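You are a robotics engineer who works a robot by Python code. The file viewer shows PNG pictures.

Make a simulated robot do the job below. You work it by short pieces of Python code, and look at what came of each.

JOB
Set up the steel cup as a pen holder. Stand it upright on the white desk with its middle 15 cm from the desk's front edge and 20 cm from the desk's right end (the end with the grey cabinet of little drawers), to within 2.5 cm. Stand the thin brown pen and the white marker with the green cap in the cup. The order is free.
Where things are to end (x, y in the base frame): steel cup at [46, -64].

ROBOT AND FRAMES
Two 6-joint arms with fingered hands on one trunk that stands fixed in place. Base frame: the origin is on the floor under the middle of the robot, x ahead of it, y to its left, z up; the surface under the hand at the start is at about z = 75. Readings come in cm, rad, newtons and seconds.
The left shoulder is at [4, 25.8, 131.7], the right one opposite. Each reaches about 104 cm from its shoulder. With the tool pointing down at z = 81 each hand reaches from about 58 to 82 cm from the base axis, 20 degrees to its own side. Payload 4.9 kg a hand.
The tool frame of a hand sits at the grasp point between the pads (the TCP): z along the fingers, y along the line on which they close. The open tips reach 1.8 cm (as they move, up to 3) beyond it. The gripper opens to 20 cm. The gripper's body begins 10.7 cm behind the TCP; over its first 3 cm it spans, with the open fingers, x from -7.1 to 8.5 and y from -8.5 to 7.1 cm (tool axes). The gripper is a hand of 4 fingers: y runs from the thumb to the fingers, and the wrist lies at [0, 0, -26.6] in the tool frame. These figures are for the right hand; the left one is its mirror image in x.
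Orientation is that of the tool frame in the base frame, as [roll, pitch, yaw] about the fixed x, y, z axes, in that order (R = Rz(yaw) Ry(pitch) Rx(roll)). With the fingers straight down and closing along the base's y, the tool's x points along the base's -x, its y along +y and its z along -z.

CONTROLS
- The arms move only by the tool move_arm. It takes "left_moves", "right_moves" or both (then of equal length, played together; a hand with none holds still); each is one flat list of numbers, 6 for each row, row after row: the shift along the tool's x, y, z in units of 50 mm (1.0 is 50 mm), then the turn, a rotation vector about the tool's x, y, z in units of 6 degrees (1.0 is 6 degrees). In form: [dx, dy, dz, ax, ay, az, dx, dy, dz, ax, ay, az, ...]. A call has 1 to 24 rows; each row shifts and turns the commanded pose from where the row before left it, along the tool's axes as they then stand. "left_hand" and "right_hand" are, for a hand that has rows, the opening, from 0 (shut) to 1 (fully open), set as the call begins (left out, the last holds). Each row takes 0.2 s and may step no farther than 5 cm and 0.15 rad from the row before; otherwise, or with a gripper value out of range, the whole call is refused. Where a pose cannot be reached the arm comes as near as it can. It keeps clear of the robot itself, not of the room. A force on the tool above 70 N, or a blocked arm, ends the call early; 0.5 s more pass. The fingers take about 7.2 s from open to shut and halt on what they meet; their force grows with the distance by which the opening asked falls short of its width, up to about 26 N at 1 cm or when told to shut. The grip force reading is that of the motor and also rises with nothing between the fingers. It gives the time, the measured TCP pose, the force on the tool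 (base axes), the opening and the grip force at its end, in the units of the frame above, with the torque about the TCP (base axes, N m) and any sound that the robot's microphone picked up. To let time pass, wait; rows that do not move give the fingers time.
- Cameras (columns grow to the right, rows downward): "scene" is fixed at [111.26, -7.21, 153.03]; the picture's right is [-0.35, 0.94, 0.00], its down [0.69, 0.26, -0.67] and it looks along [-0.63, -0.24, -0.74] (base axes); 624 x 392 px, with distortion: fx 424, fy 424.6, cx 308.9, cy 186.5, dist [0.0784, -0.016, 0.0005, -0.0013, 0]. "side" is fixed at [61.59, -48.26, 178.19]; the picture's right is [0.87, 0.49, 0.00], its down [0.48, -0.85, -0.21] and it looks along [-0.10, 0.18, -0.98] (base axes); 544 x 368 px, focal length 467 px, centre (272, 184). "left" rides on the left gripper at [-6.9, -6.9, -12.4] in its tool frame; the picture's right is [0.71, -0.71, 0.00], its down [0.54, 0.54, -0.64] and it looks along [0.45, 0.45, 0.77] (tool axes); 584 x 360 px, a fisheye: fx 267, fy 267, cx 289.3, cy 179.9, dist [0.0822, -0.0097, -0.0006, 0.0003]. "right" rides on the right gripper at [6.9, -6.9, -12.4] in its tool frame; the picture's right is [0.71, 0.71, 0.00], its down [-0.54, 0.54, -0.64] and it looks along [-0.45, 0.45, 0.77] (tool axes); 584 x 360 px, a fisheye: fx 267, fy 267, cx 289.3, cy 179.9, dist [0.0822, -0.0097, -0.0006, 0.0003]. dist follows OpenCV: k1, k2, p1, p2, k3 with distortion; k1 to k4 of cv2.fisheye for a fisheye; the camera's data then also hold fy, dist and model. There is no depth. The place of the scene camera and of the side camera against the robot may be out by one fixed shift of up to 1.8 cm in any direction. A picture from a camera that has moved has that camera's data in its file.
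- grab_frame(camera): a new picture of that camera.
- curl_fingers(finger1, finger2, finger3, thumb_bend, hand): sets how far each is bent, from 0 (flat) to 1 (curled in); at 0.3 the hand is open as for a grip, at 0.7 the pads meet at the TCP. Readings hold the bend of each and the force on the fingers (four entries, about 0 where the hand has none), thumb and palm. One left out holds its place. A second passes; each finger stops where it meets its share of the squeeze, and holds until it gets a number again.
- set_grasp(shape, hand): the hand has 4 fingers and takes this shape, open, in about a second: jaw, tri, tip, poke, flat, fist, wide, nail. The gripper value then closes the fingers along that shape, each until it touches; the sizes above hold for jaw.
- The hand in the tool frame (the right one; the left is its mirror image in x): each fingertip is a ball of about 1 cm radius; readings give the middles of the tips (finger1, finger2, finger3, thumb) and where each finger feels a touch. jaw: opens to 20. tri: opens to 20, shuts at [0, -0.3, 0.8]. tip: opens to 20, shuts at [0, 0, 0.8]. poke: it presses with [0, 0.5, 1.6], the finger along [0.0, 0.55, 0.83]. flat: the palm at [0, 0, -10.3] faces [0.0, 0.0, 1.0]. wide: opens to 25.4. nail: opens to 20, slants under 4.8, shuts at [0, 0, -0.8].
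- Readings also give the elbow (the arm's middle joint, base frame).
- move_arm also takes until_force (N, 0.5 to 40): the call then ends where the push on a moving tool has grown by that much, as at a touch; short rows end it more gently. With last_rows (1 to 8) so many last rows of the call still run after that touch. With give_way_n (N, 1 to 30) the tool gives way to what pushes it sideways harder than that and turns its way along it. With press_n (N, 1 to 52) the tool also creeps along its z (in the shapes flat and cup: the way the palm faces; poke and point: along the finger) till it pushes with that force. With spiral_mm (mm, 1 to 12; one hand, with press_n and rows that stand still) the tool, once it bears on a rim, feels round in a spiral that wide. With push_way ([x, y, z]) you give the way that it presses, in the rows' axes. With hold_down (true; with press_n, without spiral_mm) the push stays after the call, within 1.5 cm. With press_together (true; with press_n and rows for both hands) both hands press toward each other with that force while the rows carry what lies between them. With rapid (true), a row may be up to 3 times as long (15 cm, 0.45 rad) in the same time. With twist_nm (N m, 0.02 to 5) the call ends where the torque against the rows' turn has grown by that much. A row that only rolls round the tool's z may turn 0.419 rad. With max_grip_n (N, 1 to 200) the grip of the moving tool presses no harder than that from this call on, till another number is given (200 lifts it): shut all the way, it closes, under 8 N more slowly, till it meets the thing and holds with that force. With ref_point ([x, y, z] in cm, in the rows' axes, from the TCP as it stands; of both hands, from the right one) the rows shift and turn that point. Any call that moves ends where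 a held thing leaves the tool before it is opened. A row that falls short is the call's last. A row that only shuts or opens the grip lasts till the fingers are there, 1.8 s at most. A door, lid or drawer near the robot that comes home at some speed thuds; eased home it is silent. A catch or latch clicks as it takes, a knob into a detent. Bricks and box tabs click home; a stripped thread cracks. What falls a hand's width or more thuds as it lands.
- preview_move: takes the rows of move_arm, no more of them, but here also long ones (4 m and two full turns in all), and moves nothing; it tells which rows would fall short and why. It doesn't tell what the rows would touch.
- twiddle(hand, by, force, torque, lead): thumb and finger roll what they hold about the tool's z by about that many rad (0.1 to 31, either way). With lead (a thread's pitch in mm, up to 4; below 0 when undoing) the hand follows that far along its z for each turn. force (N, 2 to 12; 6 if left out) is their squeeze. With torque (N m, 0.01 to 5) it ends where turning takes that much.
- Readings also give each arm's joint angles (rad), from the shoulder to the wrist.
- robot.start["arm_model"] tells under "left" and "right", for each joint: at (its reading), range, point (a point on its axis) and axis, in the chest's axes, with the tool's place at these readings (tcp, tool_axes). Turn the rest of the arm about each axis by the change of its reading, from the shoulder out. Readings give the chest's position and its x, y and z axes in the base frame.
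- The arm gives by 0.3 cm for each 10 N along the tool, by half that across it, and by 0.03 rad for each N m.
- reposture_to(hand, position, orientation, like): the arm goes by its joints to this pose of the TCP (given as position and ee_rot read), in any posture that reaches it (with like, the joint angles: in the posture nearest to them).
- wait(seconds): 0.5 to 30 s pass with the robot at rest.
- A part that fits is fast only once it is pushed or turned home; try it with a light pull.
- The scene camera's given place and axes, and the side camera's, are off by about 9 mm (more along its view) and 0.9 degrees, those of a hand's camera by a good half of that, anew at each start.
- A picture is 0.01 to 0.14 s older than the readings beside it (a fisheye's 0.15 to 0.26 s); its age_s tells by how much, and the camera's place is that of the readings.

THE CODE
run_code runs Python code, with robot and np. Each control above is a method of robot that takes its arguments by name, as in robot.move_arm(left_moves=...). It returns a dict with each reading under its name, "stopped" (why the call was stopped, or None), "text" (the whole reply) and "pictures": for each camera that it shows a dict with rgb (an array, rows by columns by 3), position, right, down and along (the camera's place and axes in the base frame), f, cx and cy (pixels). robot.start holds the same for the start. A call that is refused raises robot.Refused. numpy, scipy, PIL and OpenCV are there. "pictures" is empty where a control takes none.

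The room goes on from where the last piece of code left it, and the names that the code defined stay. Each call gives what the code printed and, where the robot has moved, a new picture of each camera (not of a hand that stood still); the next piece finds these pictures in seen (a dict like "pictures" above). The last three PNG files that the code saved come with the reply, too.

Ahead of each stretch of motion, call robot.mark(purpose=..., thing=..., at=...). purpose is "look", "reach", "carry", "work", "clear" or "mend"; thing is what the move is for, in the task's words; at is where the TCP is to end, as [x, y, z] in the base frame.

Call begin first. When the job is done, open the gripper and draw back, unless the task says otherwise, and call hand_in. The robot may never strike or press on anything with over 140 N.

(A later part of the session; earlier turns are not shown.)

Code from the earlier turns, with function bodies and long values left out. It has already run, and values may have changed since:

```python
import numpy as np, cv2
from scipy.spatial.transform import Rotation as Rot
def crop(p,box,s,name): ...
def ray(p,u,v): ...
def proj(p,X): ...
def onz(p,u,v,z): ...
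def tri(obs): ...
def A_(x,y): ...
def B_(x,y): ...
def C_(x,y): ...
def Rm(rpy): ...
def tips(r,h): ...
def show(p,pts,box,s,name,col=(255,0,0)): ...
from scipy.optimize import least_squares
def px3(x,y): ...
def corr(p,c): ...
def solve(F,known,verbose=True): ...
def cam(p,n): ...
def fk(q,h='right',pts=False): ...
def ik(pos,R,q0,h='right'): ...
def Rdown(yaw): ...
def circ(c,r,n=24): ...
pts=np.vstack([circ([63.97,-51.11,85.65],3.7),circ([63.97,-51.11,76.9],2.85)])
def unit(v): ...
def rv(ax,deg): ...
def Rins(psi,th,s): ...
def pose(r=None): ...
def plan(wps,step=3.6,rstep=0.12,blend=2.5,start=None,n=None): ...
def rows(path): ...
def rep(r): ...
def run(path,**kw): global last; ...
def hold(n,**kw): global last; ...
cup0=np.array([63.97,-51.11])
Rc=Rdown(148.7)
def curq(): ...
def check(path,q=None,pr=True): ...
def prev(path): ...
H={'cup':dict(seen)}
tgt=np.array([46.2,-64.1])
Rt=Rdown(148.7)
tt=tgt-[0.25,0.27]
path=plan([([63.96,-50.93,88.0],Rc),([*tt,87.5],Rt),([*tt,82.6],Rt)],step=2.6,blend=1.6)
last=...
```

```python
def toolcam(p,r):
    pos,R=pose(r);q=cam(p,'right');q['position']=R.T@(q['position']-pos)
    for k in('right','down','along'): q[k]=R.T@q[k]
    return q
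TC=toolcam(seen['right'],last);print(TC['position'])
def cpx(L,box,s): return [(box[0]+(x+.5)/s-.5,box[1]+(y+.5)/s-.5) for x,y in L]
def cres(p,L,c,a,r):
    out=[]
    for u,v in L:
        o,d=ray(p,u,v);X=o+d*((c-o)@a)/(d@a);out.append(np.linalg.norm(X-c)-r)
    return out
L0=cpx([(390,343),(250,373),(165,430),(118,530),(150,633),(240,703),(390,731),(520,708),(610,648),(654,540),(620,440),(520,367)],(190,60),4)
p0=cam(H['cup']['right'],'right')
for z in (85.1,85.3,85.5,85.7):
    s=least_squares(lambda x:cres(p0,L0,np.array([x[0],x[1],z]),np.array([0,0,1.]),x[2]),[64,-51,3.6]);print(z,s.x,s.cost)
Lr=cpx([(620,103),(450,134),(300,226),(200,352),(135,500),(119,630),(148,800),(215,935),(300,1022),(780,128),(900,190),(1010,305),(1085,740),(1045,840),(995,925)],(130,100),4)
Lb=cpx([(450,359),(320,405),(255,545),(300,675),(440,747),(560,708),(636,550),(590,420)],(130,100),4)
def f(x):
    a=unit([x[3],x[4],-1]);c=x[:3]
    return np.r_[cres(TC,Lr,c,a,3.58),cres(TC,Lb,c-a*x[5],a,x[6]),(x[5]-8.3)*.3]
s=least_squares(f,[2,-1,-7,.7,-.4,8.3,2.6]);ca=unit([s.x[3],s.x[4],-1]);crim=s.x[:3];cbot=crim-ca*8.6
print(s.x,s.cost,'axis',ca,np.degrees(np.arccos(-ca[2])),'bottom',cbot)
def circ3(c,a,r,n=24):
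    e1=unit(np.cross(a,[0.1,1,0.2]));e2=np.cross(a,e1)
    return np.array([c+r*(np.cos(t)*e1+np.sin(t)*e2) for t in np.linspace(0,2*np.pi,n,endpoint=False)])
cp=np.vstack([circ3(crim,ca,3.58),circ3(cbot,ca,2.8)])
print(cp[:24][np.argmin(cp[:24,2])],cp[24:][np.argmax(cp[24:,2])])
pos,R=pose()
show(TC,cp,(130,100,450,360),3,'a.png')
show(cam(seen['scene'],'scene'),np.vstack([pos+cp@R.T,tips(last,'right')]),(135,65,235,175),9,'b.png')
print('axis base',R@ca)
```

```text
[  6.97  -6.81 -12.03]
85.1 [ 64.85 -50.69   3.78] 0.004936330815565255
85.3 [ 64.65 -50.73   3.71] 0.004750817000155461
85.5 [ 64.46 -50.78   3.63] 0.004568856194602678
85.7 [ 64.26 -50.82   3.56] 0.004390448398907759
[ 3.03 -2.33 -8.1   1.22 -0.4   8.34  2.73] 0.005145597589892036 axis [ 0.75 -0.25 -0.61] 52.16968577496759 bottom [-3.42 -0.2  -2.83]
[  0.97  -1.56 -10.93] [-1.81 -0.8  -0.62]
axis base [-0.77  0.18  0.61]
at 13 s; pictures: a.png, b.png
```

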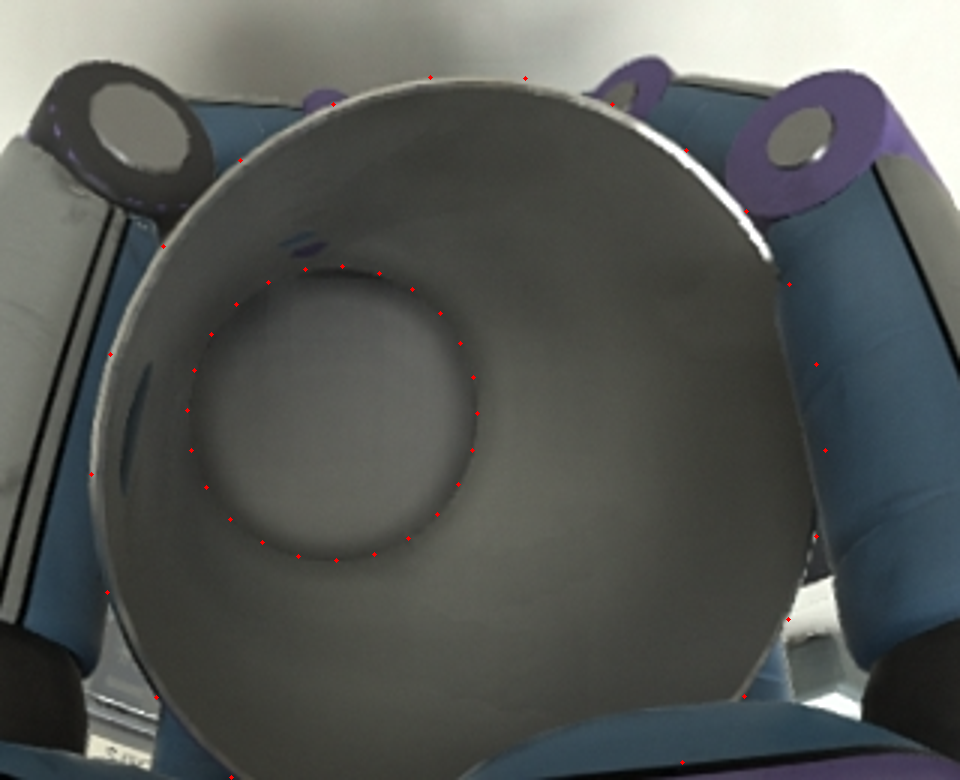

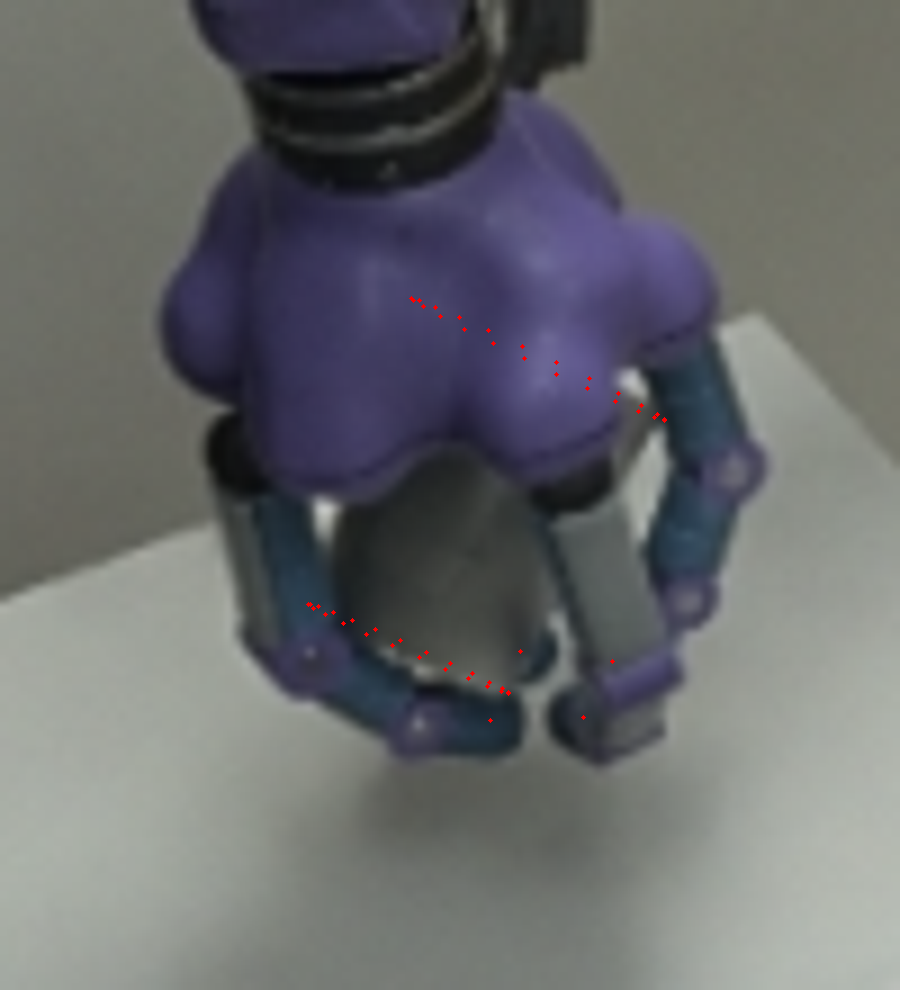

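```python
import shutil,os,time
print(shutil.which('gcc'), shutil.which('cc'), os.cpu_count())
def onpl(p,uv,ax,val):
    o,d=ray(p,*uv);return o+d*(val-o[ax])/d[ax]
D={'20':[px3(1466,322),px3(1375,142),px3(267,322),px3(353,142)],'11':[(471,112),(405,80),(96,109),(182,95)],'6':[(425,129),(366,106),(150,130),(224,126)],'now':cpx([(1068,183),(828,131),(187,168)],(130,100),4)}
for w in (1.1,1.3,1.5):
  print(w)
  for k,L in D.items():
    print(k,[onpl(TC,uv,1,-w)[[0,2]] for uv in L[:2]],[onpl(TC,uv,0,w)[[1,2]] for uv in L[2:]])
pos,R=pose();SC=cam(seen['scene'],'scene');SC['position']=R.T@(SC['position']-pos)
for k in('right','down','along'): SC[k]=R.T@SC[k]
for nm,xy in dict(f3pip=(310,660),f3dip=(420,728),f3tip=(490,725),f1pip=(735,468),f1dip=(692,603),f3base=(245,455)).items():
    print(nm,onpl(SC,cpx([xy],(135,65),9)[0],1,0 if nm[2:] in('tip','base') else 1.3))
```

```text
None None 2
1.1
20 [array([ 9.17, -5.91]), array([10.42, -2.21])] [array([-9.13, -5.79]), array([-10.45,  -2.12])]
11 [array([ 8.71, -5.65]), array([ 7.96, -1.71])] [array([-8.93, -5.68]), array([-7.16, -2.03])]
6 [array([ 7.31, -5.03]), array([ 5.97, -1.41])] [array([-7.25, -5.01]), array([-4.95, -1.94])]
now [array([ 6.25, -4.87]), array([ 4.24, -1.65])] [array([-6.32, -4.71])]
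1.3
20 [array([ 9.09, -6.12]), array([10.3 , -2.55])] [array([-9.05, -6.01]), array([-10.33,  -2.45])]
11 [array([ 8.65, -5.87]), array([ 7.92, -2.08])] [array([-8.86, -5.89]), array([-7.15, -2.37])]
6 [array([ 7.29, -5.28]), array([ 6.  , -1.78])] [array([-7.23, -5.25]), array([-5.02, -2.29])]
now [array([ 6.27, -5.12]), array([ 4.33, -2.01])] [array([-6.34, -4.96])]
1.5
20 [array([ 9.02, -6.34]), array([10.18, -2.9 ])] [array([-8.97, -6.22]), array([-10.2 ,  -2.79])]
11 [array([ 8.59, -6.09]), array([ 7.89, -2.44])] [array([-8.79, -6.11]), array([-7.14, -2.71])]
6 [array([ 7.28, -5.52]), array([ 6.04, -2.15])] [array([-7.22, -5.49]), array([-5.08, -2.63])]
now [array([ 6.3 , -5.38]), array([ 4.43, -2.38])] [array([-6.35, -5.21])]
f3pip [-6.41  1.3  -5.11]
f3dip [-4.26  1.3  -1.46]
f3tip [-2.01  0.    0.65]
f1pip [ 6.29  1.3  -4.99]
f1dip [ 4.11  1.3  -1.32]
f3base [ -5.86   0.   -10.78]
at 13 s; pictures: none, as the robot has not moved
```

```python
RT=np.array([1.85,3.9,6.45,11])
TF=np.array([[[5.6,-11.3],[6.24,-4.75],[4.2,-1.47],[1.85,.35]],[[5.6,-11.3],[7.32,-4.9],[5.95,-1.22],[3.9,.8]],[[5.6,-11.3],[8.73,-5.55],[7.98,-1.53],[6.45,.8]],[[5.6,-11.3],[9.2,-5.8],[10.48,-2.04],[11,.8]]])
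TT=np.array([[[5.6,-11.3],[6.31,-4.6],[3.5,-2.0],[1.85,.4]],[[5.6,-11.3],[7.4,-4.95],[5.1,-1.78],[3.9,.8]],[[5.6,-11.3],[8.96,-5.58],[7.16,-1.86],[6.45,.8]],[[5.6,-11.3],[9.15,-5.7],[10.5,-1.95],[11,.8]]])
DIRS=np.array([[1,0],[0,1],[-1,0],[0,-1.]])
TAB=np.stack([TF,TF,TF,TT])
def fingers(r): # (B,4)->(B,4,4,3)
    i=np.clip(np.searchsorted(RT,r)-1,0,2);f=((r-RT[i])/(RT[i+1]-RT[i]))[...,None,None]
    k=np.arange(4)[None];J=TAB[k,i]*(1-f)+TAB[k,i+1]*f
    return np.concatenate([J[...,:1]*DIRS[None,:,None,:],J[...,1:]],-1)
HC,RB,RR_,ZC=8.6,2.8,3.55,3.9
def cr(a,b): return np.stack([a[...,1]*b[...,2]-a[...,2]*b[...,1],a[...,2]*b[...,0]-a[...,0]*b[...,2],a[...,0]*b[...,1]-a[...,1]*b[...,0]],-1)
def dot(a,b): return a[...,0]*b[...,0]+a[...,1]*b[...,1]+a[...,2]*b[...,2]
def sdf(X,c,a):
    d=X-c[:,None];A=a[:,None];h=dot(d,A);rad=d-h[...,None]*A;r=np.sqrt(dot(rad,rad))+1e-9;h=h+ZC
    t=np.clip(((r-RB)*(RR_-RB)+h*HC)/((RR_-RB)**2+HC**2),0,1)
    dr=r-(RB+t*(RR_-RB));dh=h-t*HC
    m=(h<0)&(r<RB);dr=np.where(m,0,dr);dh=np.where(m,h,dh)
    D=np.hypot(dr,dh)+1e-9
    return D,(dr/D/r)[...,None]*rad+(dh/D)[...,None]*A
def sim(policy,mu,Tend,c0,a0,mud=0.5,dt=0.0008,logn=10,frad=1.0):
    B=len(mu);p,R,r=policy(0.)
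    c=p+np.einsum('bij,bj->bi',R,c0);a=np.einsum('bij,bj->bi',R,a0);v=np.zeros((B,3));w=np.zeros((B,3))
    ts=np.full((B,12),.5);sp=np.zeros((B,48,3));MU=np.concatenate([np.repeat(mu[:,None],24,1),np.full((B,16),mud),np.repeat(mu[:,None],8,1)],1)
    K=3e4;Cd=60;Jp=None;log=[];N=int(Tend/dt);an=np.arange(8)*np.pi/4
    for n in range(N):
        if n%5==0:
            p,R,r=policy(n*dt);J0=np.einsum('bij,bfkj->bfki',R,fingers(r))+p[:,None,None]
            p2,R2,r2=policy((n+5)*dt);J1=np.einsum('bij,bfkj->bfki',R2,fingers(r2))+p2[:,None,None];VJ=(J1-J0)/(5*dt);vp=(p2-p)/(5*dt)
        J=J0+VJ*dt*(n%5)
        A0=J[:,:,:3].reshape(B,12,3);A1=J[:,:,1:].reshape(B,12,3);V0=VJ[:,:,:3].reshape(B,12,3);V1=VJ[:,:,1:].reshape(B,12,3);E=A1-A0
        X=np.concatenate([A0+ts[...,None]*E,A1],1);VX=np.concatenate([V0+ts[...,None]*(V1-V0),V1],1)
        D,nn=sdf(X,c,a);ts=np.clip(ts-0.7*dot(nn[:,:12],E)/dot(E,E),0,1)
        fr=frad*min(1,.5+n*dt/.3)
        zt=R[:,:,2]
        def ring(nrm):
            e=-(nrm-dot(nrm,a)[:,None]*a)+1e-6*cr(a,np.array([[1.,0,0]]));e/=np.sqrt(dot(e,e))[:,None];e2=cr(a,e)
            return np.cos(an)[None,:,None]*e[:,None]+np.sin(an)[None,:,None]*e2[:,None]
        up=np.zeros((B,3));up[:,2]=1;rg=ring(up)
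        Xd=np.concatenate([(c-ZC*a)[:,None]+RB*rg,(c+(HC-ZC)*a)[:,None]+RR_*rg],1);Xp=(c+(HC-ZC)*a)[:,None]+RR_*ring(zt)
        pen=np.concatenate([fr-D,-Xd[...,2],-10.6-dot(Xp-p[:,None],zt[:,None])],1)
        Nn=np.concatenate([-nn,np.repeat(up[:,None],16,1),np.repeat(zt[:,None],8,1)],1)
        arm=np.concatenate([X-nn*D[...,None],Xd,Xp],1)-c[:,None]
        vr=v[:,None]+cr(w[:,None],arm);vr[:,:24]-=VX;vr[:,40:]-=vp[:,None]
        vn=dot(vr,Nn);Fn=np.maximum(0,K*pen-Cd*vn)*(pen>0);vt=vr-vn[...,None]*Nn
        sp+=vt*dt;sp-=dot(sp,Nn)[...,None]*Nn
        lim=MU*Fn;sp*=np.minimum(1,lim/(K*np.sqrt(dot(sp,sp))+1e-9))[...,None]
        Ft=-K*sp-Cd*.5*vt;Ft*=np.minimum(1,lim/(np.sqrt(dot(Ft,Ft))+1e-9))[...,None]
        Fc=Ft+Fn[...,None]*Nn
        v+=dt*(Fc.sum(1)+[0,0,-981]);w+=dt*cr(arm,Fc).sum(1)/11.;w*=1-dt*.5
        c=c+v*dt;a=a+cr(w,a)*dt;a/=np.sqrt(dot(a,a))[:,None]
        if (n+1)%(N//logn)==0: log.append((c.copy(),a.copy()))
    return log
lean=unit([ca[0],ca[1],0]);axr=np.cross([0,0,1],lean)
com0=crim-ca*(HC-ZC)
def Rtilt(phi): return np.diag([1.,-1,-1])@rv(axr,phi)
print(Rtilt(30)@ca)
import itertools
cases=list(itertools.product([0,15,25,35,45],[.25,.5,.8,1.2]))
Rs=np.array([Rtilt(c[0]) for c in cases]);mu=np.array([c[1] for c in cases]);B=len(cases)
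def height(Rs,r,gap=.15):
    p=np.zeros((len(Rs),3));p[:,2]=1+gap-np.einsum('bj,bfkj->bfk',Rs[:,2],fingers(r)).min((1,2));return p
def pol(t):
    r=np.full((B,4),min(6.5,2.0+max(0,t-.3)*2.));return height(Rs,r),Rs,r
t0=time.time();log=sim(pol,mu,3,np.tile(com0,(B,1)),np.tile(ca,(B,1)));print(time.time()-t0)
for i,cs in enumerate(cases): print(cs,[int(np.degrees(np.arccos(min(1,l[1][i,2])))) for l in log],log[-1][0][i])
```

```text
[0.36 0.12 0.93]
1.7578818798065186
(0, 0.25) [48, 49, 45, 50, 67, 79, 84, 84, 84, 84] [2.72 2.08 3.11]
(0, 0.5) [49, 49, 41, 44, 51, 83, 84, 84, 84, 84] [2.53 3.11 3.11]
(0, 0.8) [54, 58, 46, 44, 47, 52, 63, 78, 84, 84] [ 2.02 -3.26  3.11]
(0, 1.2) [54, 58, 65, 72, 61, 66, 73, 80, 84, 84] [0.7  2.81 3.12]
(15, 0.25) [33, 34, 32, 32, 36, 44, 61, 84, 84, 84] [3.15 2.5  3.11]
(15, 0.5) [37, 44, 52, 61, 69, 77, 85, 84, 84, 84] [ 0.44 -2.02  3.11]
(15, 0.8) [38, 41, 53, 62, 70, 78, 85, 84, 84, 84] [ 0.12 -1.96  3.11]
(15, 1.2) [37, 40, 54, 62, 70, 78, 91, 84, 84, 84] [-0.52 -0.31  3.11]
(25, 0.25) [25, 25, 24, 25, 32, 30, 27, 24, 23, 23] [-1.3   0.57  4.66]
(25, 0.5) [28, 30, 34, 38, 37, 39, 40, 36, 29, 84] [0.99 2.   3.11]
(25, 0.8) [28, 30, 34, 38, 40, 39, 41, 42, 42, 42] [-4.5   2.75  6.37]
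(25, 1.2) [28, 30, 33, 37, 42, 63, 74, 98, 96, 96] [-0.97  2.08  4.04]
(35, 0.25) [17, 19, 22, 25, 25, 22, 31, 28, 26, 26] [-1.2   0.18  4.72]
(35, 0.5) [17, 20, 23, 26, 29, 33, 36, 38, 39, 39] [-5.14  1.45  6.99]
(35, 0.8) [17, 20, 23, 26, 30, 33, 36, 39, 40, 40] [-5.11  1.37  7.03]
(35, 1.2) [17, 19, 23, 27, 30, 33, 36, 39, 41, 41] [-5.08  1.29  7.05]
(45, 0.25) [8, 9, 31, 22, 23, 22, 23, 27, 27, 26] [-2.9  -3.1   4.72]
(45, 0.5) [7, 9, 13, 16, 19, 23, 26, 29, 30, 30] [-5.3   1.22  6.97]
(45, 0.8) [7, 10, 13, 16, 20, 23, 26, 29, 31, 31] [-5.31  1.22  6.98]
(45, 1.2) [7, 9, 13, 16, 20, 23, 26, 29, 31, 31] [-5.3   1.2   6.99]
at 13 s; pictures: none, as the robot has not moved
```

```python
def seqpol(KN,times,gap=.15):
    # KN (B,K,8): r1..r4, phi, side, dx, dy
    B=len(KN)
    def pol(t):
        k=min(max(np.searchsorted(times,t)-1,0),len(times)-2);f=np.clip((t-times[k])/(times[k+1]-times[k]),0,1);f=f*f*(3-2*f)
        x=KN[:,k]*(1-f)+KN[:,k+1]*f
        Rs=np.diag([1.,-1,-1])@Rot.from_rotvec(np.radians(x[:,4:5]*axr+x[:,5:6]*lean)).as_matrix()
        p=height(Rs,x[:,:4],gap);p[:,:2]=x[:,6:8];return p,Rs,x[:,:4]
    return pol
def tl(a): return np.degrees(np.arccos(np.clip(a[...,2],-1,1)))
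mus=[.3,.6,.9,1.3]
cases=list(itertools.product([0,20,40,60,75],[3.5,5,6.5,8],[2,3],mus))
KN=np.array([[[2,2,2,2,ph,0,0,0],[2,2,2,2,ph,0,0,0],[2,rs,r3,rs,ph,0,0,0],[2,rs,r3,rs,ph,0,0,0]] for ph,r3,rs,m in cases],float)
pol=seqpol(KN,[0,.3,1.8,2.4]);mu=np.array([c[-1] for c in cases]);B=len(mu)
t0=time.time();log=sim(pol,mu,2.4,np.tile(com0,(B,1)),np.tile(ca,(B,1)));print(time.time()-t0)
p,Rs,r=pol(2.4);c,a=log[-1];at=np.einsum('bji,bj->bi',Rs,a);ct=np.einsum('bji,bj->bi',Rs,c-p)
for i in range(0,B,4): print(cases[i][:3],' | '.join('%3d %3d (%4.1f %4.1f %4.1f)'%(tl(-at[j]),tl(a[j]),*ct[j]) for j in range(i,i+4)))
```

```text
4.02154278755188
(0, 3.5, 2)  45  45 (-0.6 -0.0 -4.0) |  44  44 (-0.6  0.0 -4.0) |  51  51 (-0.9 -0.3 -4.2) |  58  58 (-1.0 -0.4 -4.5)
(0, 3.5, 3)  42  42 (-0.4 -0.6 -3.5) |  44  44 (-0.5 -0.7 -3.6) |  49  49 (-0.7 -0.8 -3.9) |  53  53 (-0.9 -0.9 -4.0)
(0, 5, 2)  49  49 (-1.4  0.2 -3.2) |  39  39 (-1.4  0.2 -3.4) |  32  32 (-1.5  0.1 -3.6) |  31  31 (-1.5 -0.0 -3.7)
(0, 5, 3)  38  38 (-0.8 -0.2 -2.8) |  47  47 (-1.1  0.7 -2.7) |  45  45 (-1.2  0.7 -2.7) |  46  46 (-1.3 -0.6 -3.0)
(0, 6.5, 2)  42  42 (-2.0  0.2 -2.8) |  40  40 (-2.0  0.2 -2.8) |  35  35 (-2.1  0.1 -2.8) |  33  33 (-2.1  0.1 -2.8)
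(0, 6.5, 3)  41  41 (-1.1 -0.3 -2.8) |  42  42 (-1.1  0.6 -2.8) |  41  41 (-1.1 -0.3 -2.8) |  44  44 (-1.3  0.7 -2.8)
(0, 8, 2)  43  43 (-2.0  0.2 -2.8) |  42  42 (-2.0  0.2 -2.8) |  22  22 (-3.2  0.2 -2.7) |  20  20 (-3.3  0.5 -2.7)
(0, 8, 3)  43  43 (-1.3 -0.4 -2.8) |  45  45 (-1.2  0.7 -2.8) |  43  43 (-1.2 -0.4 -2.8) |  43  43 (-1.2 -0.4 -2.8)
(20, 3.5, 2)  55  35 (-1.0 -0.3 -4.3) |  56  38 (-1.2  1.5 -4.4) |  55  35 (-0.8 -1.1 -5.1) |  54  34 (-0.8 -1.0 -5.1)
(20, 3.5, 3)  54  34 (-0.9 -0.8 -3.9) |  59  39 (-1.4 -1.4 -4.6) |  66  46 (-1.0 -1.1 -4.5) |  60  40 (-1.4 -1.1 -4.6)
(20, 5, 2)  60  41 (-1.8 -0.0 -3.6) |  62  43 (-2.0  1.5 -4.0) |  55  35 (-0.9 -1.1 -5.1) |  55  35 (-0.9 -1.1 -5.1)
(20, 5, 3)  56  37 (-1.6 -0.5 -3.3) |  71  52 (-1.8 -0.9 -4.1) |  72  52 (-1.8 -0.8 -4.1) |  63  44 (-1.7  1.9 -3.5)
(20, 6.5, 2)  56  38 (-2.5  0.2 -2.6) |  66  46 (-2.8  1.3 -3.4) |  55  35 (-0.8 -1.0 -5.1) |  55  35 (-0.9 -1.1 -5.1)
(20, 6.5, 3)  53  33 (-2.3 -0.2 -2.1) |  63  44 (-2.9  1.9 -3.4) |  73  54 (-2.8  1.7 -3.3) |  61  42 (-2.7  1.8 -2.9)
(20, 8, 2)  49  31 (-3.0  0.2 -2.1) |  64  44 (-3.1  1.0 -2.8) |  54  34 (-0.8 -1.0 -5.1) |  55  35 (-0.9 -1.1 -5.1)
(20, 8, 3)  45  27 (-2.6  0.1 -1.2) |  65  45 (-3.3  1.5 -2.4) |  70  50 (-3.3  1.5 -2.7) |  64  44 (-3.3  1.7 -2.4)
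(40, 3.5, 2)  56  26 (-1.3  1.4 -4.4) |  58  30 (-1.4  1.2 -4.6) |  59  31 (-1.4  1.1 -4.6) |  55  18 (-1.1 -1.3 -5.2)
(40, 3.5, 3)  59  19 (-1.4 -1.2 -4.6) |  59  19 (-1.4 -1.2 -4.6) |  59  19 (-1.4 -1.2 -4.6) |  59  20 (-1.4 -1.2 -4.6)
(40, 5, 2)  63  30 (-2.2  1.2 -4.0) |  65  33 (-2.3  1.2 -4.3) |  66  35 (-2.2  1.1 -4.3) |  56  19 (-1.2 -1.3 -5.2)
(40, 5, 3)  59  27 (-1.9  1.6 -3.3) |  65  34 (-2.3  1.5 -4.2) |  66  37 (-2.3  1.3 -4.3) |  67  38 (-2.2  1.2 -4.3)
(40, 6.5, 2)  68  32 (-3.0  1.1 -3.6) |  71  36 (-3.2  1.1 -4.0) |  72  38 (-3.1  0.9 -4.0) |  57  21 (-1.3 -1.4 -5.2)
(40, 6.5, 3)  66  31 (-2.8  1.4 -2.9) |  71  37 (-3.3  1.6 -3.9) |  71  38 (-3.3  1.5 -4.0) |  73  42 (-3.2  1.2 -4.0)
(40, 8, 2)  75  36 (-3.4  0.8 -3.2) |  80  41 (-3.5  0.8 -3.4) |  79  41 (-3.5  0.8 -3.4) |  56  20 (-1.2 -1.3 -5.2)
(40, 8, 3)  67  30 (-3.3  1.4 -2.5) |  82  44 (-3.7  1.3 -3.2) |  82  44 (-3.7  1.2 -3.2) |  82  44 (-3.7  1.1 -3.2)
(60, 3.5, 2)  58  23 (-1.5  1.5 -4.6) |  58  27 (-1.4  1.2 -4.6) |  61  33 (-1.3  0.9 -4.7) |  57  14 (-1.4 -1.5 -5.2)
(60, 3.5, 3)  58  25 (-1.5  1.7 -4.6) |  59  30 (-1.4  1.3 -4.6) |  59  32 (-1.4  1.2 -4.6) |  59  32 (-1.4  1.2 -4.6)
(60, 5, 2)  65  21 (-2.3  1.4 -4.3) |  66  26 (-2.3  1.2 -4.3) |  68  32 (-2.2  0.8 -4.4) |  64  33 (-1.9 -2.2 -5.5)
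(60, 5, 3)  65  24 (-2.4  1.7 -4.2) |  66  29 (-2.3  1.3 -4.3) |  66  31 (-2.3  1.2 -4.3) |  76  48 (-2.0  0.3 -4.6)
(60, 6.5, 2)  72  21 (-3.2  1.3 -4.1) |  72  25 (-3.2  1.0 -4.0) |  75  31 (-3.0  0.6 -4.1) |  63  30 (-1.9 -2.0 -5.4)
(60, 6.5, 3)  72  24 (-3.3  1.8 -4.0) |  71  29 (-3.3  1.4 -4.0) |  73  31 (-3.2  1.2 -4.0) |  87  49 (-3.1 -1.7 -3.8)
(60, 8, 2)  82  24 (-3.5  1.1 -3.7) |  82  24 (-3.5  1.0 -3.6) |  80  24 (-3.6  0.6 -3.4) |  42  84 (-11.2 -12.9 -1.3)
(60, 8, 3)  85  28 (-3.7  1.6 -3.5) |  84  28 (-3.7  1.4 -3.4) |  83  28 (-3.7  1.3 -3.3) |  55  84 (-10.8 -10.2 -2.1)
(75, 3.5, 2)  59  26 (-1.5  1.7 -4.7) |  59  30 (-1.4  1.4 -4.7) |  59  33 (-1.4  1.2 -4.7) |  53  21 (-1.0 -1.2 -5.1)
(75, 3.5, 3)  59  26 (-1.6  2.0 -4.7) |  60  33 (-1.5  1.5 -4.6) |  59  35 (-1.4  1.4 -4.6) |  59  36 (-1.4  1.3 -4.6)
(75, 5, 2)  68  16 (-2.4  1.7 -4.5) |  67  23 (-2.3  1.4 -4.4) |  67  27 (-2.2  1.2 -4.3) |  53  21 (-1.0 -1.2 -5.1)
(75, 5, 3)  67  21 (-2.5  2.0 -4.4) |  67  29 (-2.3  1.5 -4.3) |  67  31 (-2.3  1.4 -4.3) |  66  32 (-2.3  1.3 -4.3)
(75, 6.5, 2)  78  11 (-3.2  1.7 -4.3) |  75  16 (-3.2  1.4 -4.2) |  75  19 (-3.1  1.2 -4.1) |  53  21 (-1.0 -1.2 -5.1)
(75, 6.5, 3)  76  17 (-3.4  2.1 -4.3) |  73  24 (-3.3  1.6 -4.0) |  74  27 (-3.2  1.4 -4.0) |  74  28 (-3.2  1.3 -4.0)
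(75, 8, 2)  83  11 (-3.5  1.7 -4.1) |  81  11 (-3.5  1.5 -3.9) |  86  13 (-3.4  1.1 -3.8) |  53  21 (-1.0 -1.2 -5.1)
(75, 8, 3)  85  15 (-3.7  2.1 -4.1) |  84  17 (-3.7  1.8 -3.7) |  89  18 (-3.6  1.5 -3.6) |  85  26 (-3.5  0.8 -3.4)
at 13 s; pictures: none, as the robot has not moved
```

```python
def seqpol(KN,times):
    def pol(t):
        k=min(max(np.searchsorted(times,t)-1,0),len(times)-2);f=np.clip((t-times[k])/(times[k+1]-times[k]),0,1);f=f*f*(3-2*f)
        x=KN[:,k]*(1-f)+KN[:,k+1]*f
        Rs=np.diag([1.,-1,-1])@Rot.from_rotvec(np.radians(x[:,4:5]*np.array([0,1,0])+x[:,5:6]*np.array([1,0,0]))).as_matrix()
        p=height(Rs,x[:,:4],x[:,8]);p[:,:2]=x[:,6:8];return p,Rs,x[:,:4]
    return pol
fr=[(.3,.3),(.5,.6),(.7,.3),(.9,.6),(1.0,.3),(1.3,.8)]
cases=list(itertools.product([-10,0,8],[(-3,0,0),(-3,1.2,0),(-2,0,15)],fr))
KN=np.array([[[2,2,2,2,ph,0,0,0,.15],[2,2,2,2,ph,0,0,0,.15],[2,2,11,2,ph,0,0,0,.15],[2,2,11,2,ph,0,0,0,.15],[2,2,11,2,ph+d[2],0,d[0],0,.15+d[1]],[2,2,11,2,ph+d[2],0,d[0],0,.15+d[1]],[6,6,11,6,ph+d[2],0,d[0],0,.15+d[1]],[6,6,11,6,ph+d[2],0,d[0],0,.15+d[1]]] for ph,d,m in cases],float)
pol=seqpol(KN,[0,.3,2.3,2.8,4.3,4.8,6.2,7]);mu=np.array([c[-1][0] for c in cases]);mud=np.array([c[-1][1] for c in cases])[:,None];B=len(mu)
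t0=time.time();log=sim(pol,mu,7,np.tile(com0,(B,1)),np.tile(ca,(B,1)),mud=mud,logn=14);print(time.time()-t0)
for i,cs in enumerate(cases): print(cs,[int(tl(l[1][i])) for l in log],log[5][0][i],log[-1][0][i])
```

```text
5.717337131500244
(-10, (-3, 0, 0), (0.3, 0.3)) [58, 57, 49, 49, 49, 49, 37, 0, 0, 0, 0, 0, 0, 0] [-2.13 -0.13  4.64] [-6.5   0.09  3.9 ]
(-10, (-3, 0, 0), (0.5, 0.6)) [58, 56, 56, 56, 56, 56, 56, 56, 56, 55, 8, 6, 6, 6] [-0.42 -0.35  5.56] [-7.52  0.29  4.16]
(-10, (-3, 0, 0), (0.7, 0.3)) [59, 54, 54, 54, 54, 54, 54, 54, 54, 55, 59, 73, 75, 75] [0.01 0.02 5.95] [-2.4  -2.21  3.66]
(-10, (-3, 0, 0), (0.9, 0.6)) [60, 55, 55, 55, 55, 55, 55, 55, 55, 56, 58, 76, 84, 84] [-0.    0.06  5.95] [-1.76  2.16  3.11]
(-10, (-3, 0, 0), (1.0, 0.3)) [60, 55, 55, 55, 55, 55, 55, 55, 55, 56, 59, 77, 84, 84] [-0.04  0.02  5.91] [-1.91  2.06  3.11]
(-10, (-3, 0, 0), (1.3, 0.8)) [62, 53, 53, 53, 53, 53, 53, 53, 53, 55, 60, 82, 84, 84] [0.06 0.09 6.05] [-1.8   1.99  3.11]
(-10, (-3, 1.2, 0), (0.3, 0.3)) [58, 57, 49, 49, 49, 47, 18, 0, 0, 0, 0, 0, 0, 0] [-2.17 -0.12  4.67] [-6.6   0.06  3.9 ]
(-10, (-3, 1.2, 0), (0.5, 0.6)) [58, 56, 56, 56, 56, 56, 56, 56, 56, 55, 0, 0, 0, 0] [-0.42 -0.35  5.62] [-7.62 -0.16  3.9 ]
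(-10, (-3, 1.2, 0), (0.7, 0.3)) [59, 54, 54, 54, 54, 54, 54, 54, 54, 55, 0, 0, 0, 0] [0.01 0.02 6.  ] [-7.48  0.27  3.9 ]
(-10, (-3, 1.2, 0), (0.9, 0.6)) [60, 55, 55, 55, 55, 55, 55, 55, 55, 56, 45, 63, 65, 65] [-0.    0.06  6.01] [-2.59 -1.96  4.12]
(-10, (-3, 1.2, 0), (1.0, 0.3)) [60, 55, 55, 55, 55, 55, 55, 55, 55, 56, 47, 62, 64, 64] [-0.04  0.02  5.97] [-2.53 -2.    4.19]
(-10, (-3, 1.2, 0), (1.3, 0.8)) [62, 53, 53, 53, 53, 53, 53, 53, 53, 55, 49, 62, 72, 72] [0.06 0.09 6.1 ] [-1.9   2.04  3.83]
(-10, (-2, 0, 15), (0.3, 0.3)) [58, 57, 49, 49, 49, 49, 53, 36, 0, 0, 0, 0, 0, 0] [-2.07 -0.14  4.63] [-6.6   0.19  3.9 ]
(-10, (-2, 0, 15), (0.5, 0.6)) [58, 56, 56, 56, 56, 56, 19, 1, 1, 0, 0, 0, 0, 0] [-0.41 -0.35  5.53] [-5.48 -0.16  3.9 ]
(-10, (-2, 0, 15), (0.7, 0.3)) [59, 54, 54, 54, 54, 54, 47, 0, 0, 0, 0, 0, 0, 0] [0.01 0.02 5.93] [-5.52  0.15  3.9 ]
(-10, (-2, 0, 15), (0.9, 0.6)) [60, 55, 55, 55, 55, 54, 48, 12, 0, 0, 0, 0, 0, 0] [0.   0.06 5.93] [-5.79  0.6   3.9 ]
(-10, (-2, 0, 15), (1.0, 0.3)) [60, 55, 55, 55, 55, 54, 48, 6, 0, 0, 0, 0, 0, 0] [-0.04  0.02  5.9 ] [-5.83  0.    3.9 ]
(-10, (-2, 0, 15), (1.3, 0.8)) [62, 53, 53, 53, 53, 52, 46, 39, 37, 29, 0, 0, 0, 0] [0.05 0.1  6.03] [-5.45  0.78  3.9 ]
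(0, (-3, 0, 0), (0.3, 0.3)) [48, 47, 43, 43, 43, 42, 3, 0, 0, 0, 0, 0, 0, 0] [-2.15 -0.19  4.74] [-6.41  0.06  3.9 ]
(0, (-3, 0, 0), (0.5, 0.6)) [50, 46, 43, 43, 43, 41, 0, 0, 0, 0, 0, 0, 0, 0] [-2.15 -0.19  4.75] [-6.38  0.01  3.9 ]
(0, (-3, 0, 0), (0.7, 0.3)) [54, 40, 38, 38, 38, 36, 0, 0, 0, 0, 0, 0, 0, 0] [-2.19 -0.18  4.77] [-6.39  0.    3.9 ]
(0, (-3, 0, 0), (0.9, 0.6)) [55, 40, 23, 9, 9, 8, 0, 0, 0, 0, 0, 0, 0, 0] [-4.25  0.29  4.22] [-6.38  0.    3.9 ]
(0, (-3, 0, 0), (1.0, 0.3)) [55, 48, 22, 6, 5, 4, 0, 0, 0, 0, 0, 0, 0, 0] [-4.14 -0.05  4.07] [-6.39  0.    3.9 ]
(0, (-3, 0, 0), (1.3, 0.8)) [55, 43, 18, 5, 5, 3, 0, 0, 0, 0, 0, 0, 0, 0] [-4.13 -0.08  4.05] [-6.38  0.    3.9 ]
(0, (-3, 1.2, 0), (0.3, 0.3)) [48, 47, 43, 43, 43, 41, 0, 0, 0, 0, 0, 0, 0, 0] [-2.21 -0.18  4.75] [-6.51  0.01  3.9 ]
(0, (-3, 1.2, 0), (0.5, 0.6)) [50, 46, 43, 43, 43, 40, 0, 1, 2, 0, 0, 0, 0, 0] [-2.21 -0.18  4.75] [-6.46  0.14  3.9 ]
(0, (-3, 1.2, 0), (0.7, 0.3)) [54, 40, 38, 38, 38, 35, 0, 0, 0, 0, 0, 0, 0, 0] [-2.25 -0.17  4.77] [-6.51  0.    3.9 ]
(0, (-3, 1.2, 0), (0.9, 0.6)) [55, 40, 23, 9, 9, 7, 0, 5, 7, 4, 0, 0, 0, 0] [-4.27  0.3   4.21] [-6.27  0.23  3.9 ]
(0, (-3, 1.2, 0), (1.0, 0.3)) [55, 48, 22, 6, 5, 3, 0, 0, 0, 0, 0, 0, 0, 0] [-4.17 -0.05  4.05] [-6.51  0.    3.9 ]
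(0, (-3, 1.2, 0), (1.3, 0.8)) [55, 43, 18, 5, 5, 3, 1, 7, 9, 6, 0, 0, 0, 0] [-4.16 -0.08  4.03] [-6.18  0.19  3.9 ]
(0, (-2, 0, 15), (0.3, 0.3)) [48, 47, 43, 43, 43, 41, 0, 0, 0, 0, 0, 0, 0, 0] [-2.25 -0.17  4.75] [-5.65  0.19  3.9 ]
(0, (-2, 0, 15), (0.5, 0.6)) [50, 46, 43, 43, 43, 40, 0, 0, 3, 1, 0, 0, 0, 0] [-2.24 -0.17  4.76] [-5.5   0.46  3.9 ]
(0, (-2, 0, 15), (0.7, 0.3)) [54, 40, 38, 38, 38, 35, 0, 0, 0, 0, 0, 0, 0, 0] [-2.28 -0.16  4.77] [-5.57  0.06  3.9 ]
(0, (-2, 0, 15), (0.9, 0.6)) [55, 40, 23, 9, 9, 7, 0, 7, 10, 8, 0, 0, 0, 0] [-4.3   0.3   4.19] [-5.16  0.85  3.9 ]
(0, (-2, 0, 15), (1.0, 0.3)) [55, 48, 22, 6, 5, 3, 0, 0, 0, 0, 0, 0, 0, 0] [-4.19 -0.04  4.03] [-5.55  0.01  3.9 ]
(0, (-2, 0, 15), (1.3, 0.8)) [55, 43, 18, 5, 5, 3, 0, 12, 15, 13, 0, 0, 0, 0] [-4.18 -0.08  4.02] [-4.69 -0.58  3.9 ]
(8, (-3, 0, 0), (0.3, 0.3)) [41, 40, 39, 36, 35, 1, 0, 0, 0, 0, 0, 0, 0, 0] [-5.17  0.16  3.96] [-6.48  0.01  3.9 ]
(8, (-3, 0, 0), (0.5, 0.6)) [45, 39, 33, 5, 5, 3, 0, 0, 0, 0, 0, 0, 0, 0] [-5.25  0.23  4.04] [-6.47  0.01  3.9 ]
(8, (-3, 0, 0), (0.7, 0.3)) [46, 39, 28, 0, 0, 0, 0, 0, 0, 0, 0, 0, 0, 0] [-4.73  0.25  3.9 ] [-6.48  0.01  3.9 ]
(8, (-3, 0, 0), (0.9, 0.6)) [47, 40, 22, 0, 0, 0, 0, 0, 0, 0, 0, 0, 0, 0] [-4.63  0.13  3.9 ] [-6.47  0.01  3.9 ]
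(8, (-3, 0, 0), (1.0, 0.3)) [46, 47, 21, 0, 0, 0, 0, 0, 0, 0, 0, 0, 0, 0] [-4.47  0.04  3.9 ] [-6.48  0.01  3.9 ]
(8, (-3, 0, 0), (1.3, 0.8)) [46, 51, 28, 3, 2, 1, 0, 0, 0, 0, 0, 0, 0, 0] [-5.16  0.37  3.93] [-6.49  0.08  3.9 ]
(8, (-3, 1.2, 0), (0.3, 0.3)) [41, 40, 39, 36, 35, 1, 0, 0, 0, 0, 0, 0, 0, 0] [-5.19  0.16  3.95] [-6.6   0.01  3.9 ]
(8, (-3, 1.2, 0), (0.5, 0.6)) [45, 39, 33, 5, 5, 3, 0, 3, 4, 3, 0, 0, 0, 0] [-5.27  0.24  4.03] [-6.34  0.36  3.9 ]
(8, (-3, 1.2, 0), (0.7, 0.3)) [46, 39, 28, 0, 0, 0, 0, 0, 0, 0, 0, 0, 0, 0] [-4.73  0.25  3.9 ] [-6.6   0.01  3.9 ]
(8, (-3, 1.2, 0), (0.9, 0.6)) [47, 40, 22, 0, 0, 0, 1, 7, 8, 7, 0, 0, 0, 0] [-4.63  0.13  3.9 ] [-6.18  0.52  3.9 ]
(8, (-3, 1.2, 0), (1.0, 0.3)) [46, 47, 21, 0, 0, 0, 0, 0, 0, 0, 0, 0, 0, 0] [-4.47  0.04  3.9 ] [-6.59  0.01  3.9 ]
(8, (-3, 1.2, 0), (1.3, 0.8)) [46, 51, 28, 3, 2, 0, 0, 5, 6, 5, 0, 0, 0, 0] [-5.18  0.37  3.92] [-6.31  0.63  3.9 ]
(8, (-2, 0, 15), (0.3, 0.3)) [41, 40, 39, 36, 35, 1, 0, 0, 0, 0, 0, 0, 0, 0] [-5.2   0.17  3.96] [-5.66 -0.02  3.9 ]
(8, (-2, 0, 15), (0.5, 0.6)) [45, 39, 33, 5, 5, 3, 0, 0, 2, 1, 0, 0, 0, 0] [-5.28  0.23  4.03] [-5.58  0.31  3.9 ]
(8, (-2, 0, 15), (0.7, 0.3)) [46, 39, 28, 0, 0, 0, 0, 1, 1, 0, 0, 0, 0, 0] [-4.73  0.25  3.9 ] [-5.6   0.06  3.9 ]
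(8, (-2, 0, 15), (0.9, 0.6)) [47, 40, 22, 0, 0, 0, 0, 7, 9, 8, 0, 0, 0, 0] [-4.63  0.13  3.9 ] [-5.02  0.76  3.9 ]
(8, (-2, 0, 15), (1.0, 0.3)) [46, 47, 21, 0, 0, 0, 0, 4, 6, 1, 0, 0, 0, 0] [-4.47  0.04  3.9 ] [-5.45  0.01  3.9 ]
(8, (-2, 0, 15), (1.3, 0.8)) [46, 51, 28, 3, 2, 0, 0, 3, 5, 4, 0, 0, 0, 0] [-5.18  0.37  3.92] [-5.46  0.76  3.9 ]
at 13 s; pictures: none, as the robot has not moved
```

```python
rng=np.random.default_rng(0)
for zc in (3.5,4.3):
  ZC=zc;com0=crim-ca*(HC-ZC)
  for T3 in (1.,2.5):
    cases=[(ph,) for ph in (3,7,11,15) for _ in range(20)];B=len(cases)
    KN=[]
    for (ph,) in cases:
        a,b,c=rng.uniform(1.3,2.1,3);g=rng.uniform(.1,.6);sd=rng.uniform(-2,2)
        KN.append([[2,2,2,2,ph,sd,0,0,g]]*2+[[a,b,11,c,ph,sd,0,0,g]]*2+[[a,b,11,c,ph,sd,-2,0,g]]*2)
    pol=seqpol(np.array(KN),[0,.3,.3+T3,3.5,4.5,5])
    log=sim(pol,rng.uniform(.3,1.4,B),5,np.tile(com0,(B,1)),np.tile(ca,(B,1)),mud=rng.uniform(.25,.9,(B,1)),logn=10)
    for i in range(0,B,20): print(zc,T3,cases[i],np.sort(tl(log[6][1][i:i+20]).astype(int)),'final max',np.sort(tl(log[-1][1][i:i+20]).astype(int))[-3:],log[6][0][i:i+20].mean(0))
Rr=Rt@rv([0,1,0],8);print(Rr@ca)
rel=tgt+5.2*Rt[:2,0]
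path=plan([([*rel,77.6],Rr)],step=1.2);check(path);prev(path)
```

```text
3.5 1.0 (3,) [ 0  0  0  0  0  0  0  0  0  3  4  5  6  7  7  8  9 10 10 10] final max [0 0 0] [-4.57  0.23  3.67]
3.5 1.0 (7,) [ 0  0  0  0  0  0  0  0  0  0  0  0  2  3  5  6 45 46 46 47] final max [46 46 47] [-4.04  0.21  4.48]
3.5 1.0 (11,) [ 0  0  0  0  1  1 41 41 41 41 42 42 42 42 43 43 43 43 43 44] final max [43 43 44] [-2.82  0.45  7.26]
3.5 1.0 (15,) [ 0  0  0  0  0  0  0  0  0  0  0 38 38 38 39 39 39 39 40 40] final max [39 40 41] [-3.74  0.48  6.13]
3.5 2.5 (3,) [0 0 0 0 0 0 0 0 0 0 0 0 0 0 3 5 5 8 8 9] final max [0 0 0] [-4.33  0.02  3.58]
3.5 2.5 (7,) [ 0  0  0  0  0  0  0  0  0  0  0  0  0  4  4 11 44 45 46 47] final max [45 46 47] [-3.95  0.09  4.44]
3.5 2.5 (11,) [ 0  0  0  0  0  0  0  0  0  0  0 42 42 42 42 43 43 44 44 46] final max [44 44 46] [-3.32  0.31  5.86]
3.5 2.5 (15,) [ 0  0  0  0  0  0  0 38 39 39 39 39 39 39 40 40 40 40 41 41] final max [40 40 40] [-3.14  0.51  7.34]
4.3 1.0 (3,) [ 0  0  0  0  0  2  4  5  6  7  9  9 10 10 12 35 37 37 38 38] final max [0 0 0] [-4.05  0.01  4.65]
4.3 1.0 (7,) [ 0  0  0  0  0  0  0  0  0  0  0  0  2  3  3  4  5  5  9 10] final max [0 0 0] [-4.73  0.14  4.38]
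4.3 1.0 (11,) [0 0 0 0 0 0 0 0 0 0 0 0 0 0 0 0 0 0 0 1] final max [0 0 0] [-4.75  0.42  4.3 ]
4.3 1.0 (15,) [ 0  0  0  0  0  0  0  0  0  0  0  0  0  0  0  0  0 43 85 85] final max [43 85 85] [-5.5   0.98  4.46]
4.3 2.5 (3,) [ 0  0  0  0  0  0  1  3  3  4  4  4  8 11 33 33 34 36 39 40] final max [0 0 0] [-3.97  0.07  4.62]
4.3 2.5 (7,) [0 0 0 0 0 0 0 0 0 0 0 0 0 0 0 0 1 1 4 7] final max [0 0 0] [-4.71  0.12  4.33]
4.3 2.5 (11,) [0 0 0 0 0 0 0 0 0 0 0 0 0 0 0 0 0 0 0 0] final max [0 0 0] [-4.73 -0.18  4.3 ]
4.3 2.5 (15,) [0 0 0 0 0 0 0 0 0 0 0 0 0 0 0 0 0 0 0 0] final max [0 1 5] [-4.74 -0.27  4.3 ]
[-0.69  0.13  0.71]
[ 45.73 -64.19  80.51] [-0.01  0.01 -1.  ] [-0.02  1.01  0.    1.45  1.59 -1.82 -0.56] 0.0
[ 45.12 -63.76  80.06] [-0.03  0.02 -1.  ] [-0.02  1.01  0.    1.45  1.6  -1.83 -0.55] 0.0
[ 44.42 -63.27  79.55] [-0.05  0.03 -1.  ] [-0.03  1.    0.    1.45  1.62 -1.85 -0.54] 0.0
[ 43.72 -62.78  79.04] [-0.07  0.04 -1.  ] [-0.04  1.    0.    1.45  1.63 -1.87 -0.53] 0.0
[ 43.03 -62.29  78.53] [-0.08  0.05 -1.  ] [-0.04  0.99  0.    1.45  1.64 -1.88 -0.52] 0.0
[ 42.39 -61.84  78.06] [-0.1   0.06 -0.99] [-0.05  0.98  0.    1.45  1.65 -1.9  -0.52] 0.0
[ 41.97 -61.55  77.75] [-0.11  0.07 -0.99] [-0.05  0.98  0.    1.45  1.66 -1.91 -0.51] 0.0
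[ 41.76 -61.4   77.6 ] [-0.12  0.07 -0.99] [-0.05  0.97  0.    1.45  1.66 -1.92 -0.51] 0.0
every row is in reach
right fingertips at the last pose, as now bent (base frame): [[40.2, -60.4, 77.5], [42.7, -59.9, 77.4], [43.5, -62.3, 77.0], [40.7, -63.0, 77.2]]
at 13 s; pictures: scene, side
```

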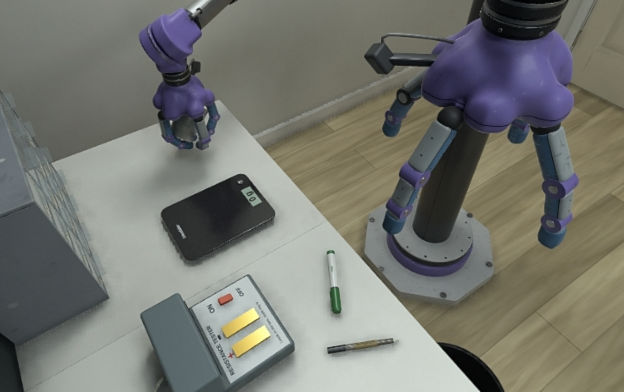

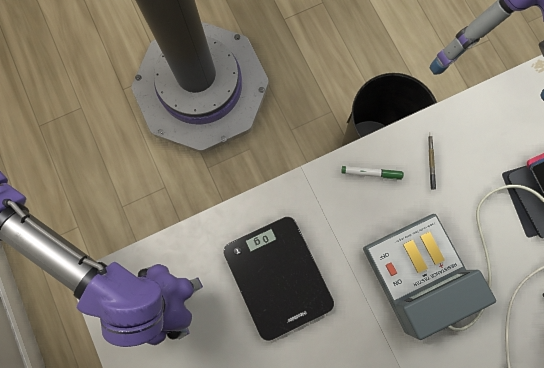

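```python
Rr=Rt@rv([0,1,0],2.5)
rel=tgt+4.8*Rt[:2,0]
path=plan([([*rel,77.4],Rr)],step=1.2)
if prev(path):
    robot.mark(purpose='mend',thing='steel cup',at=[*rel,77.4])
    run(path)
    H['pre']=last['pictures']
    show(last['pictures']['right'],[],(130,100,450,360),2,'a.png')
    print(last['right_fingertips'])
    if not last['stopped'] and abs(last['right_width']-3.56)<.8:
        last=robot.curl_fingers(finger3=0.55,hand='right');rep(last)
```

```text
every row is in reach
right fingertips at the last pose, as now bent (base frame): [[40.6, -60.6, 77.2], [43.0, -60.1, 77.2], [43.8, -62.5, 77.0], [41.1, -63.2, 77.0]]
{'position': [42.12, -61.63, 77.43], 'ee_rot': [3.138, -0.037, 2.596], 'contact_force': [0.2, -0.5, -0.9], 'wrist_torque': [0.03, 0.04, 0.01], 'width': 3.56, 'grasp_force': 10.4, 'shape': 'jaw', 'bend': [0.69, 0.69, 0.68, 0.64], 'finger forces': [5.1, 0.1, 6.2, 0.0, 3.5, 1.5], 'fingertips': [[1.82, 0.12, 0.34], [0.01, 1.8, 0.24], [-1.93, 0.07, 0.37], [0.03, -1.97, 0.4]], 'touch': [[5.18, -0.29, -6.48], None, [-2.02, -0.05, -0.61], [-0.27, -3.28, -2.62]], 'joint angles': [-0.168, 1.051, 0.0, 1.538, 1.593, -1.7, -0.539], 'elbow': [4.39, -58.11, 112.85]} stopped: None t 15.1
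["right joints allow a turn about the tool's z of: [3.491, -2.443]"]
Traceback (most recent call last):
  File "code22", line 9, in <module>
    show(last['pictures']['right'],[],(130,100,450,360),2,'a.png')
         ~~~~~~~~~~~~~~~~^^^^^^^^^
KeyError: 'right'
at 15 s; pictures: scene, right, side
```

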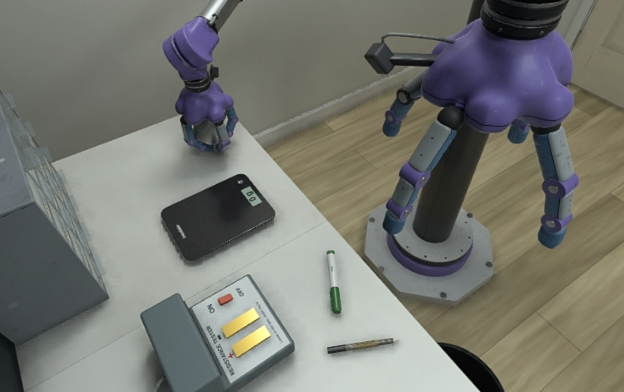

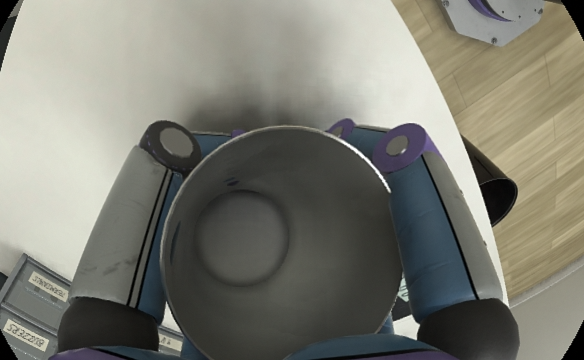

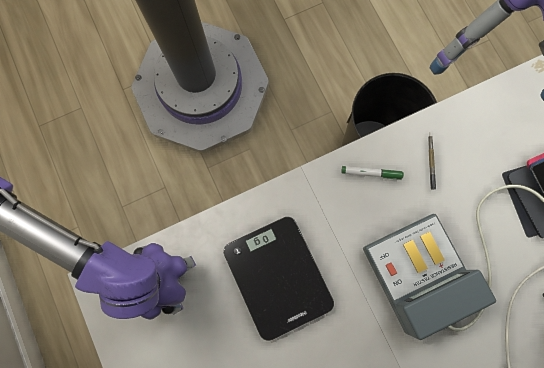

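```python
last=robot.curl_fingers(finger3=0.55,hand='right');rep(last)
```

```text
{'position': [42.13, -61.64, 77.42], 'ee_rot': [-3.138, -0.043, 2.594], 'contact_force': [-0.2, -0.2, -1.5], 'mean force': [0.01, -0.22, -0.51], 'wrist_torque': [0.02, -0.03, 0.03], 'width': 1.14, 'grasp_force': 2.9, 'shape': 'fingers', 'bend': [0.69, 0.69, 0.65, 0.64], 'finger forces': [1.8, 0.1, 0.0, 0.1, 2.6, 1.2], 'fingertips': [[1.82, 0.12, 0.34], [0.01, 1.8, 0.24], [-2.56, -0.02, 0.24], [-0.02, -1.88, 0.38]], 'touch': [[5.06, -0.25, -6.28], None, None, [0.53, -5.07, -7.99]], 'joint angles': [-0.155, 1.04, 0.0, 1.534, 1.592, -1.723, -0.532], 'elbow': [4.27, -58.16, 112.45]} stopped: None t 16.0
[]
at 16 s; pictures: scene, right, side
```

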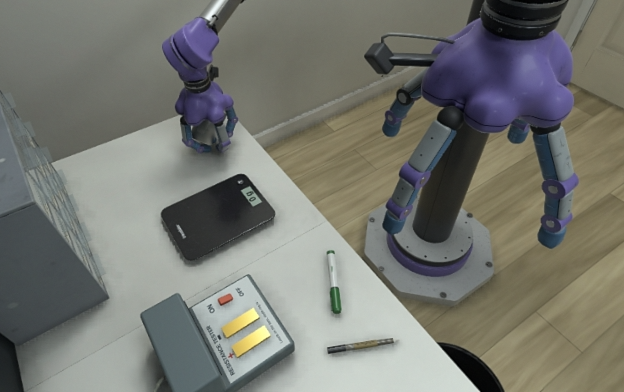

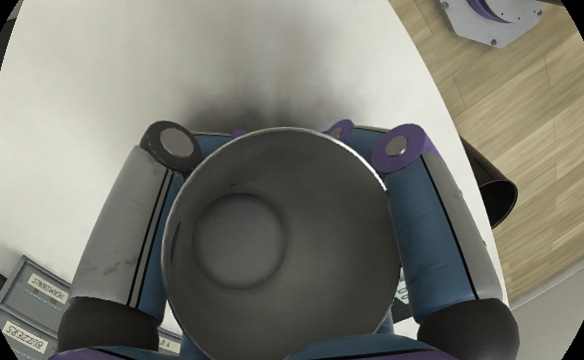

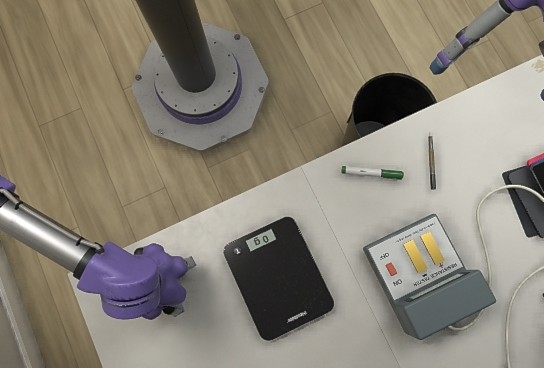

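```python
last=robot.curl_fingers(finger3=0.62,thumb_bend=0.62,hand='right');rep(last)
```

```text
{'position': [42.12, -61.63, 77.41], 'ee_rot': [-3.138, -0.043, 2.594], 'contact_force': [-1.4, 0.8, -0.3], 'mean force': [-0.21, -0.11, -0.81], 'wrist_torque': [0.05, 0.03, -0.04], 'width': 1.45, 'grasp_force': 0.8, 'shape': 'fingers', 'bend': [0.69, 0.69, 0.61, 0.62], 'finger forces': [0.5, 0.0, 0.3, 0.0, 0.9, 0.0], 'fingertips': [[1.72, 0.07, 0.36], [0.01, 1.8, 0.24], [-3.11, 0.0, 0.86], [-0.01, -2.33, 0.52]], 'touch': [[5.08, -0.24, -5.92], None, None, [-0.19, -3.32, -2.42]], 'joint angles': [-0.155, 1.04, 0.0, 1.534, 1.592, -1.723, -0.532], 'elbow': [4.27, -58.16, 112.45]} stopped: None t 17.3
[]
at 17 s; pictures: scene, right, side
```

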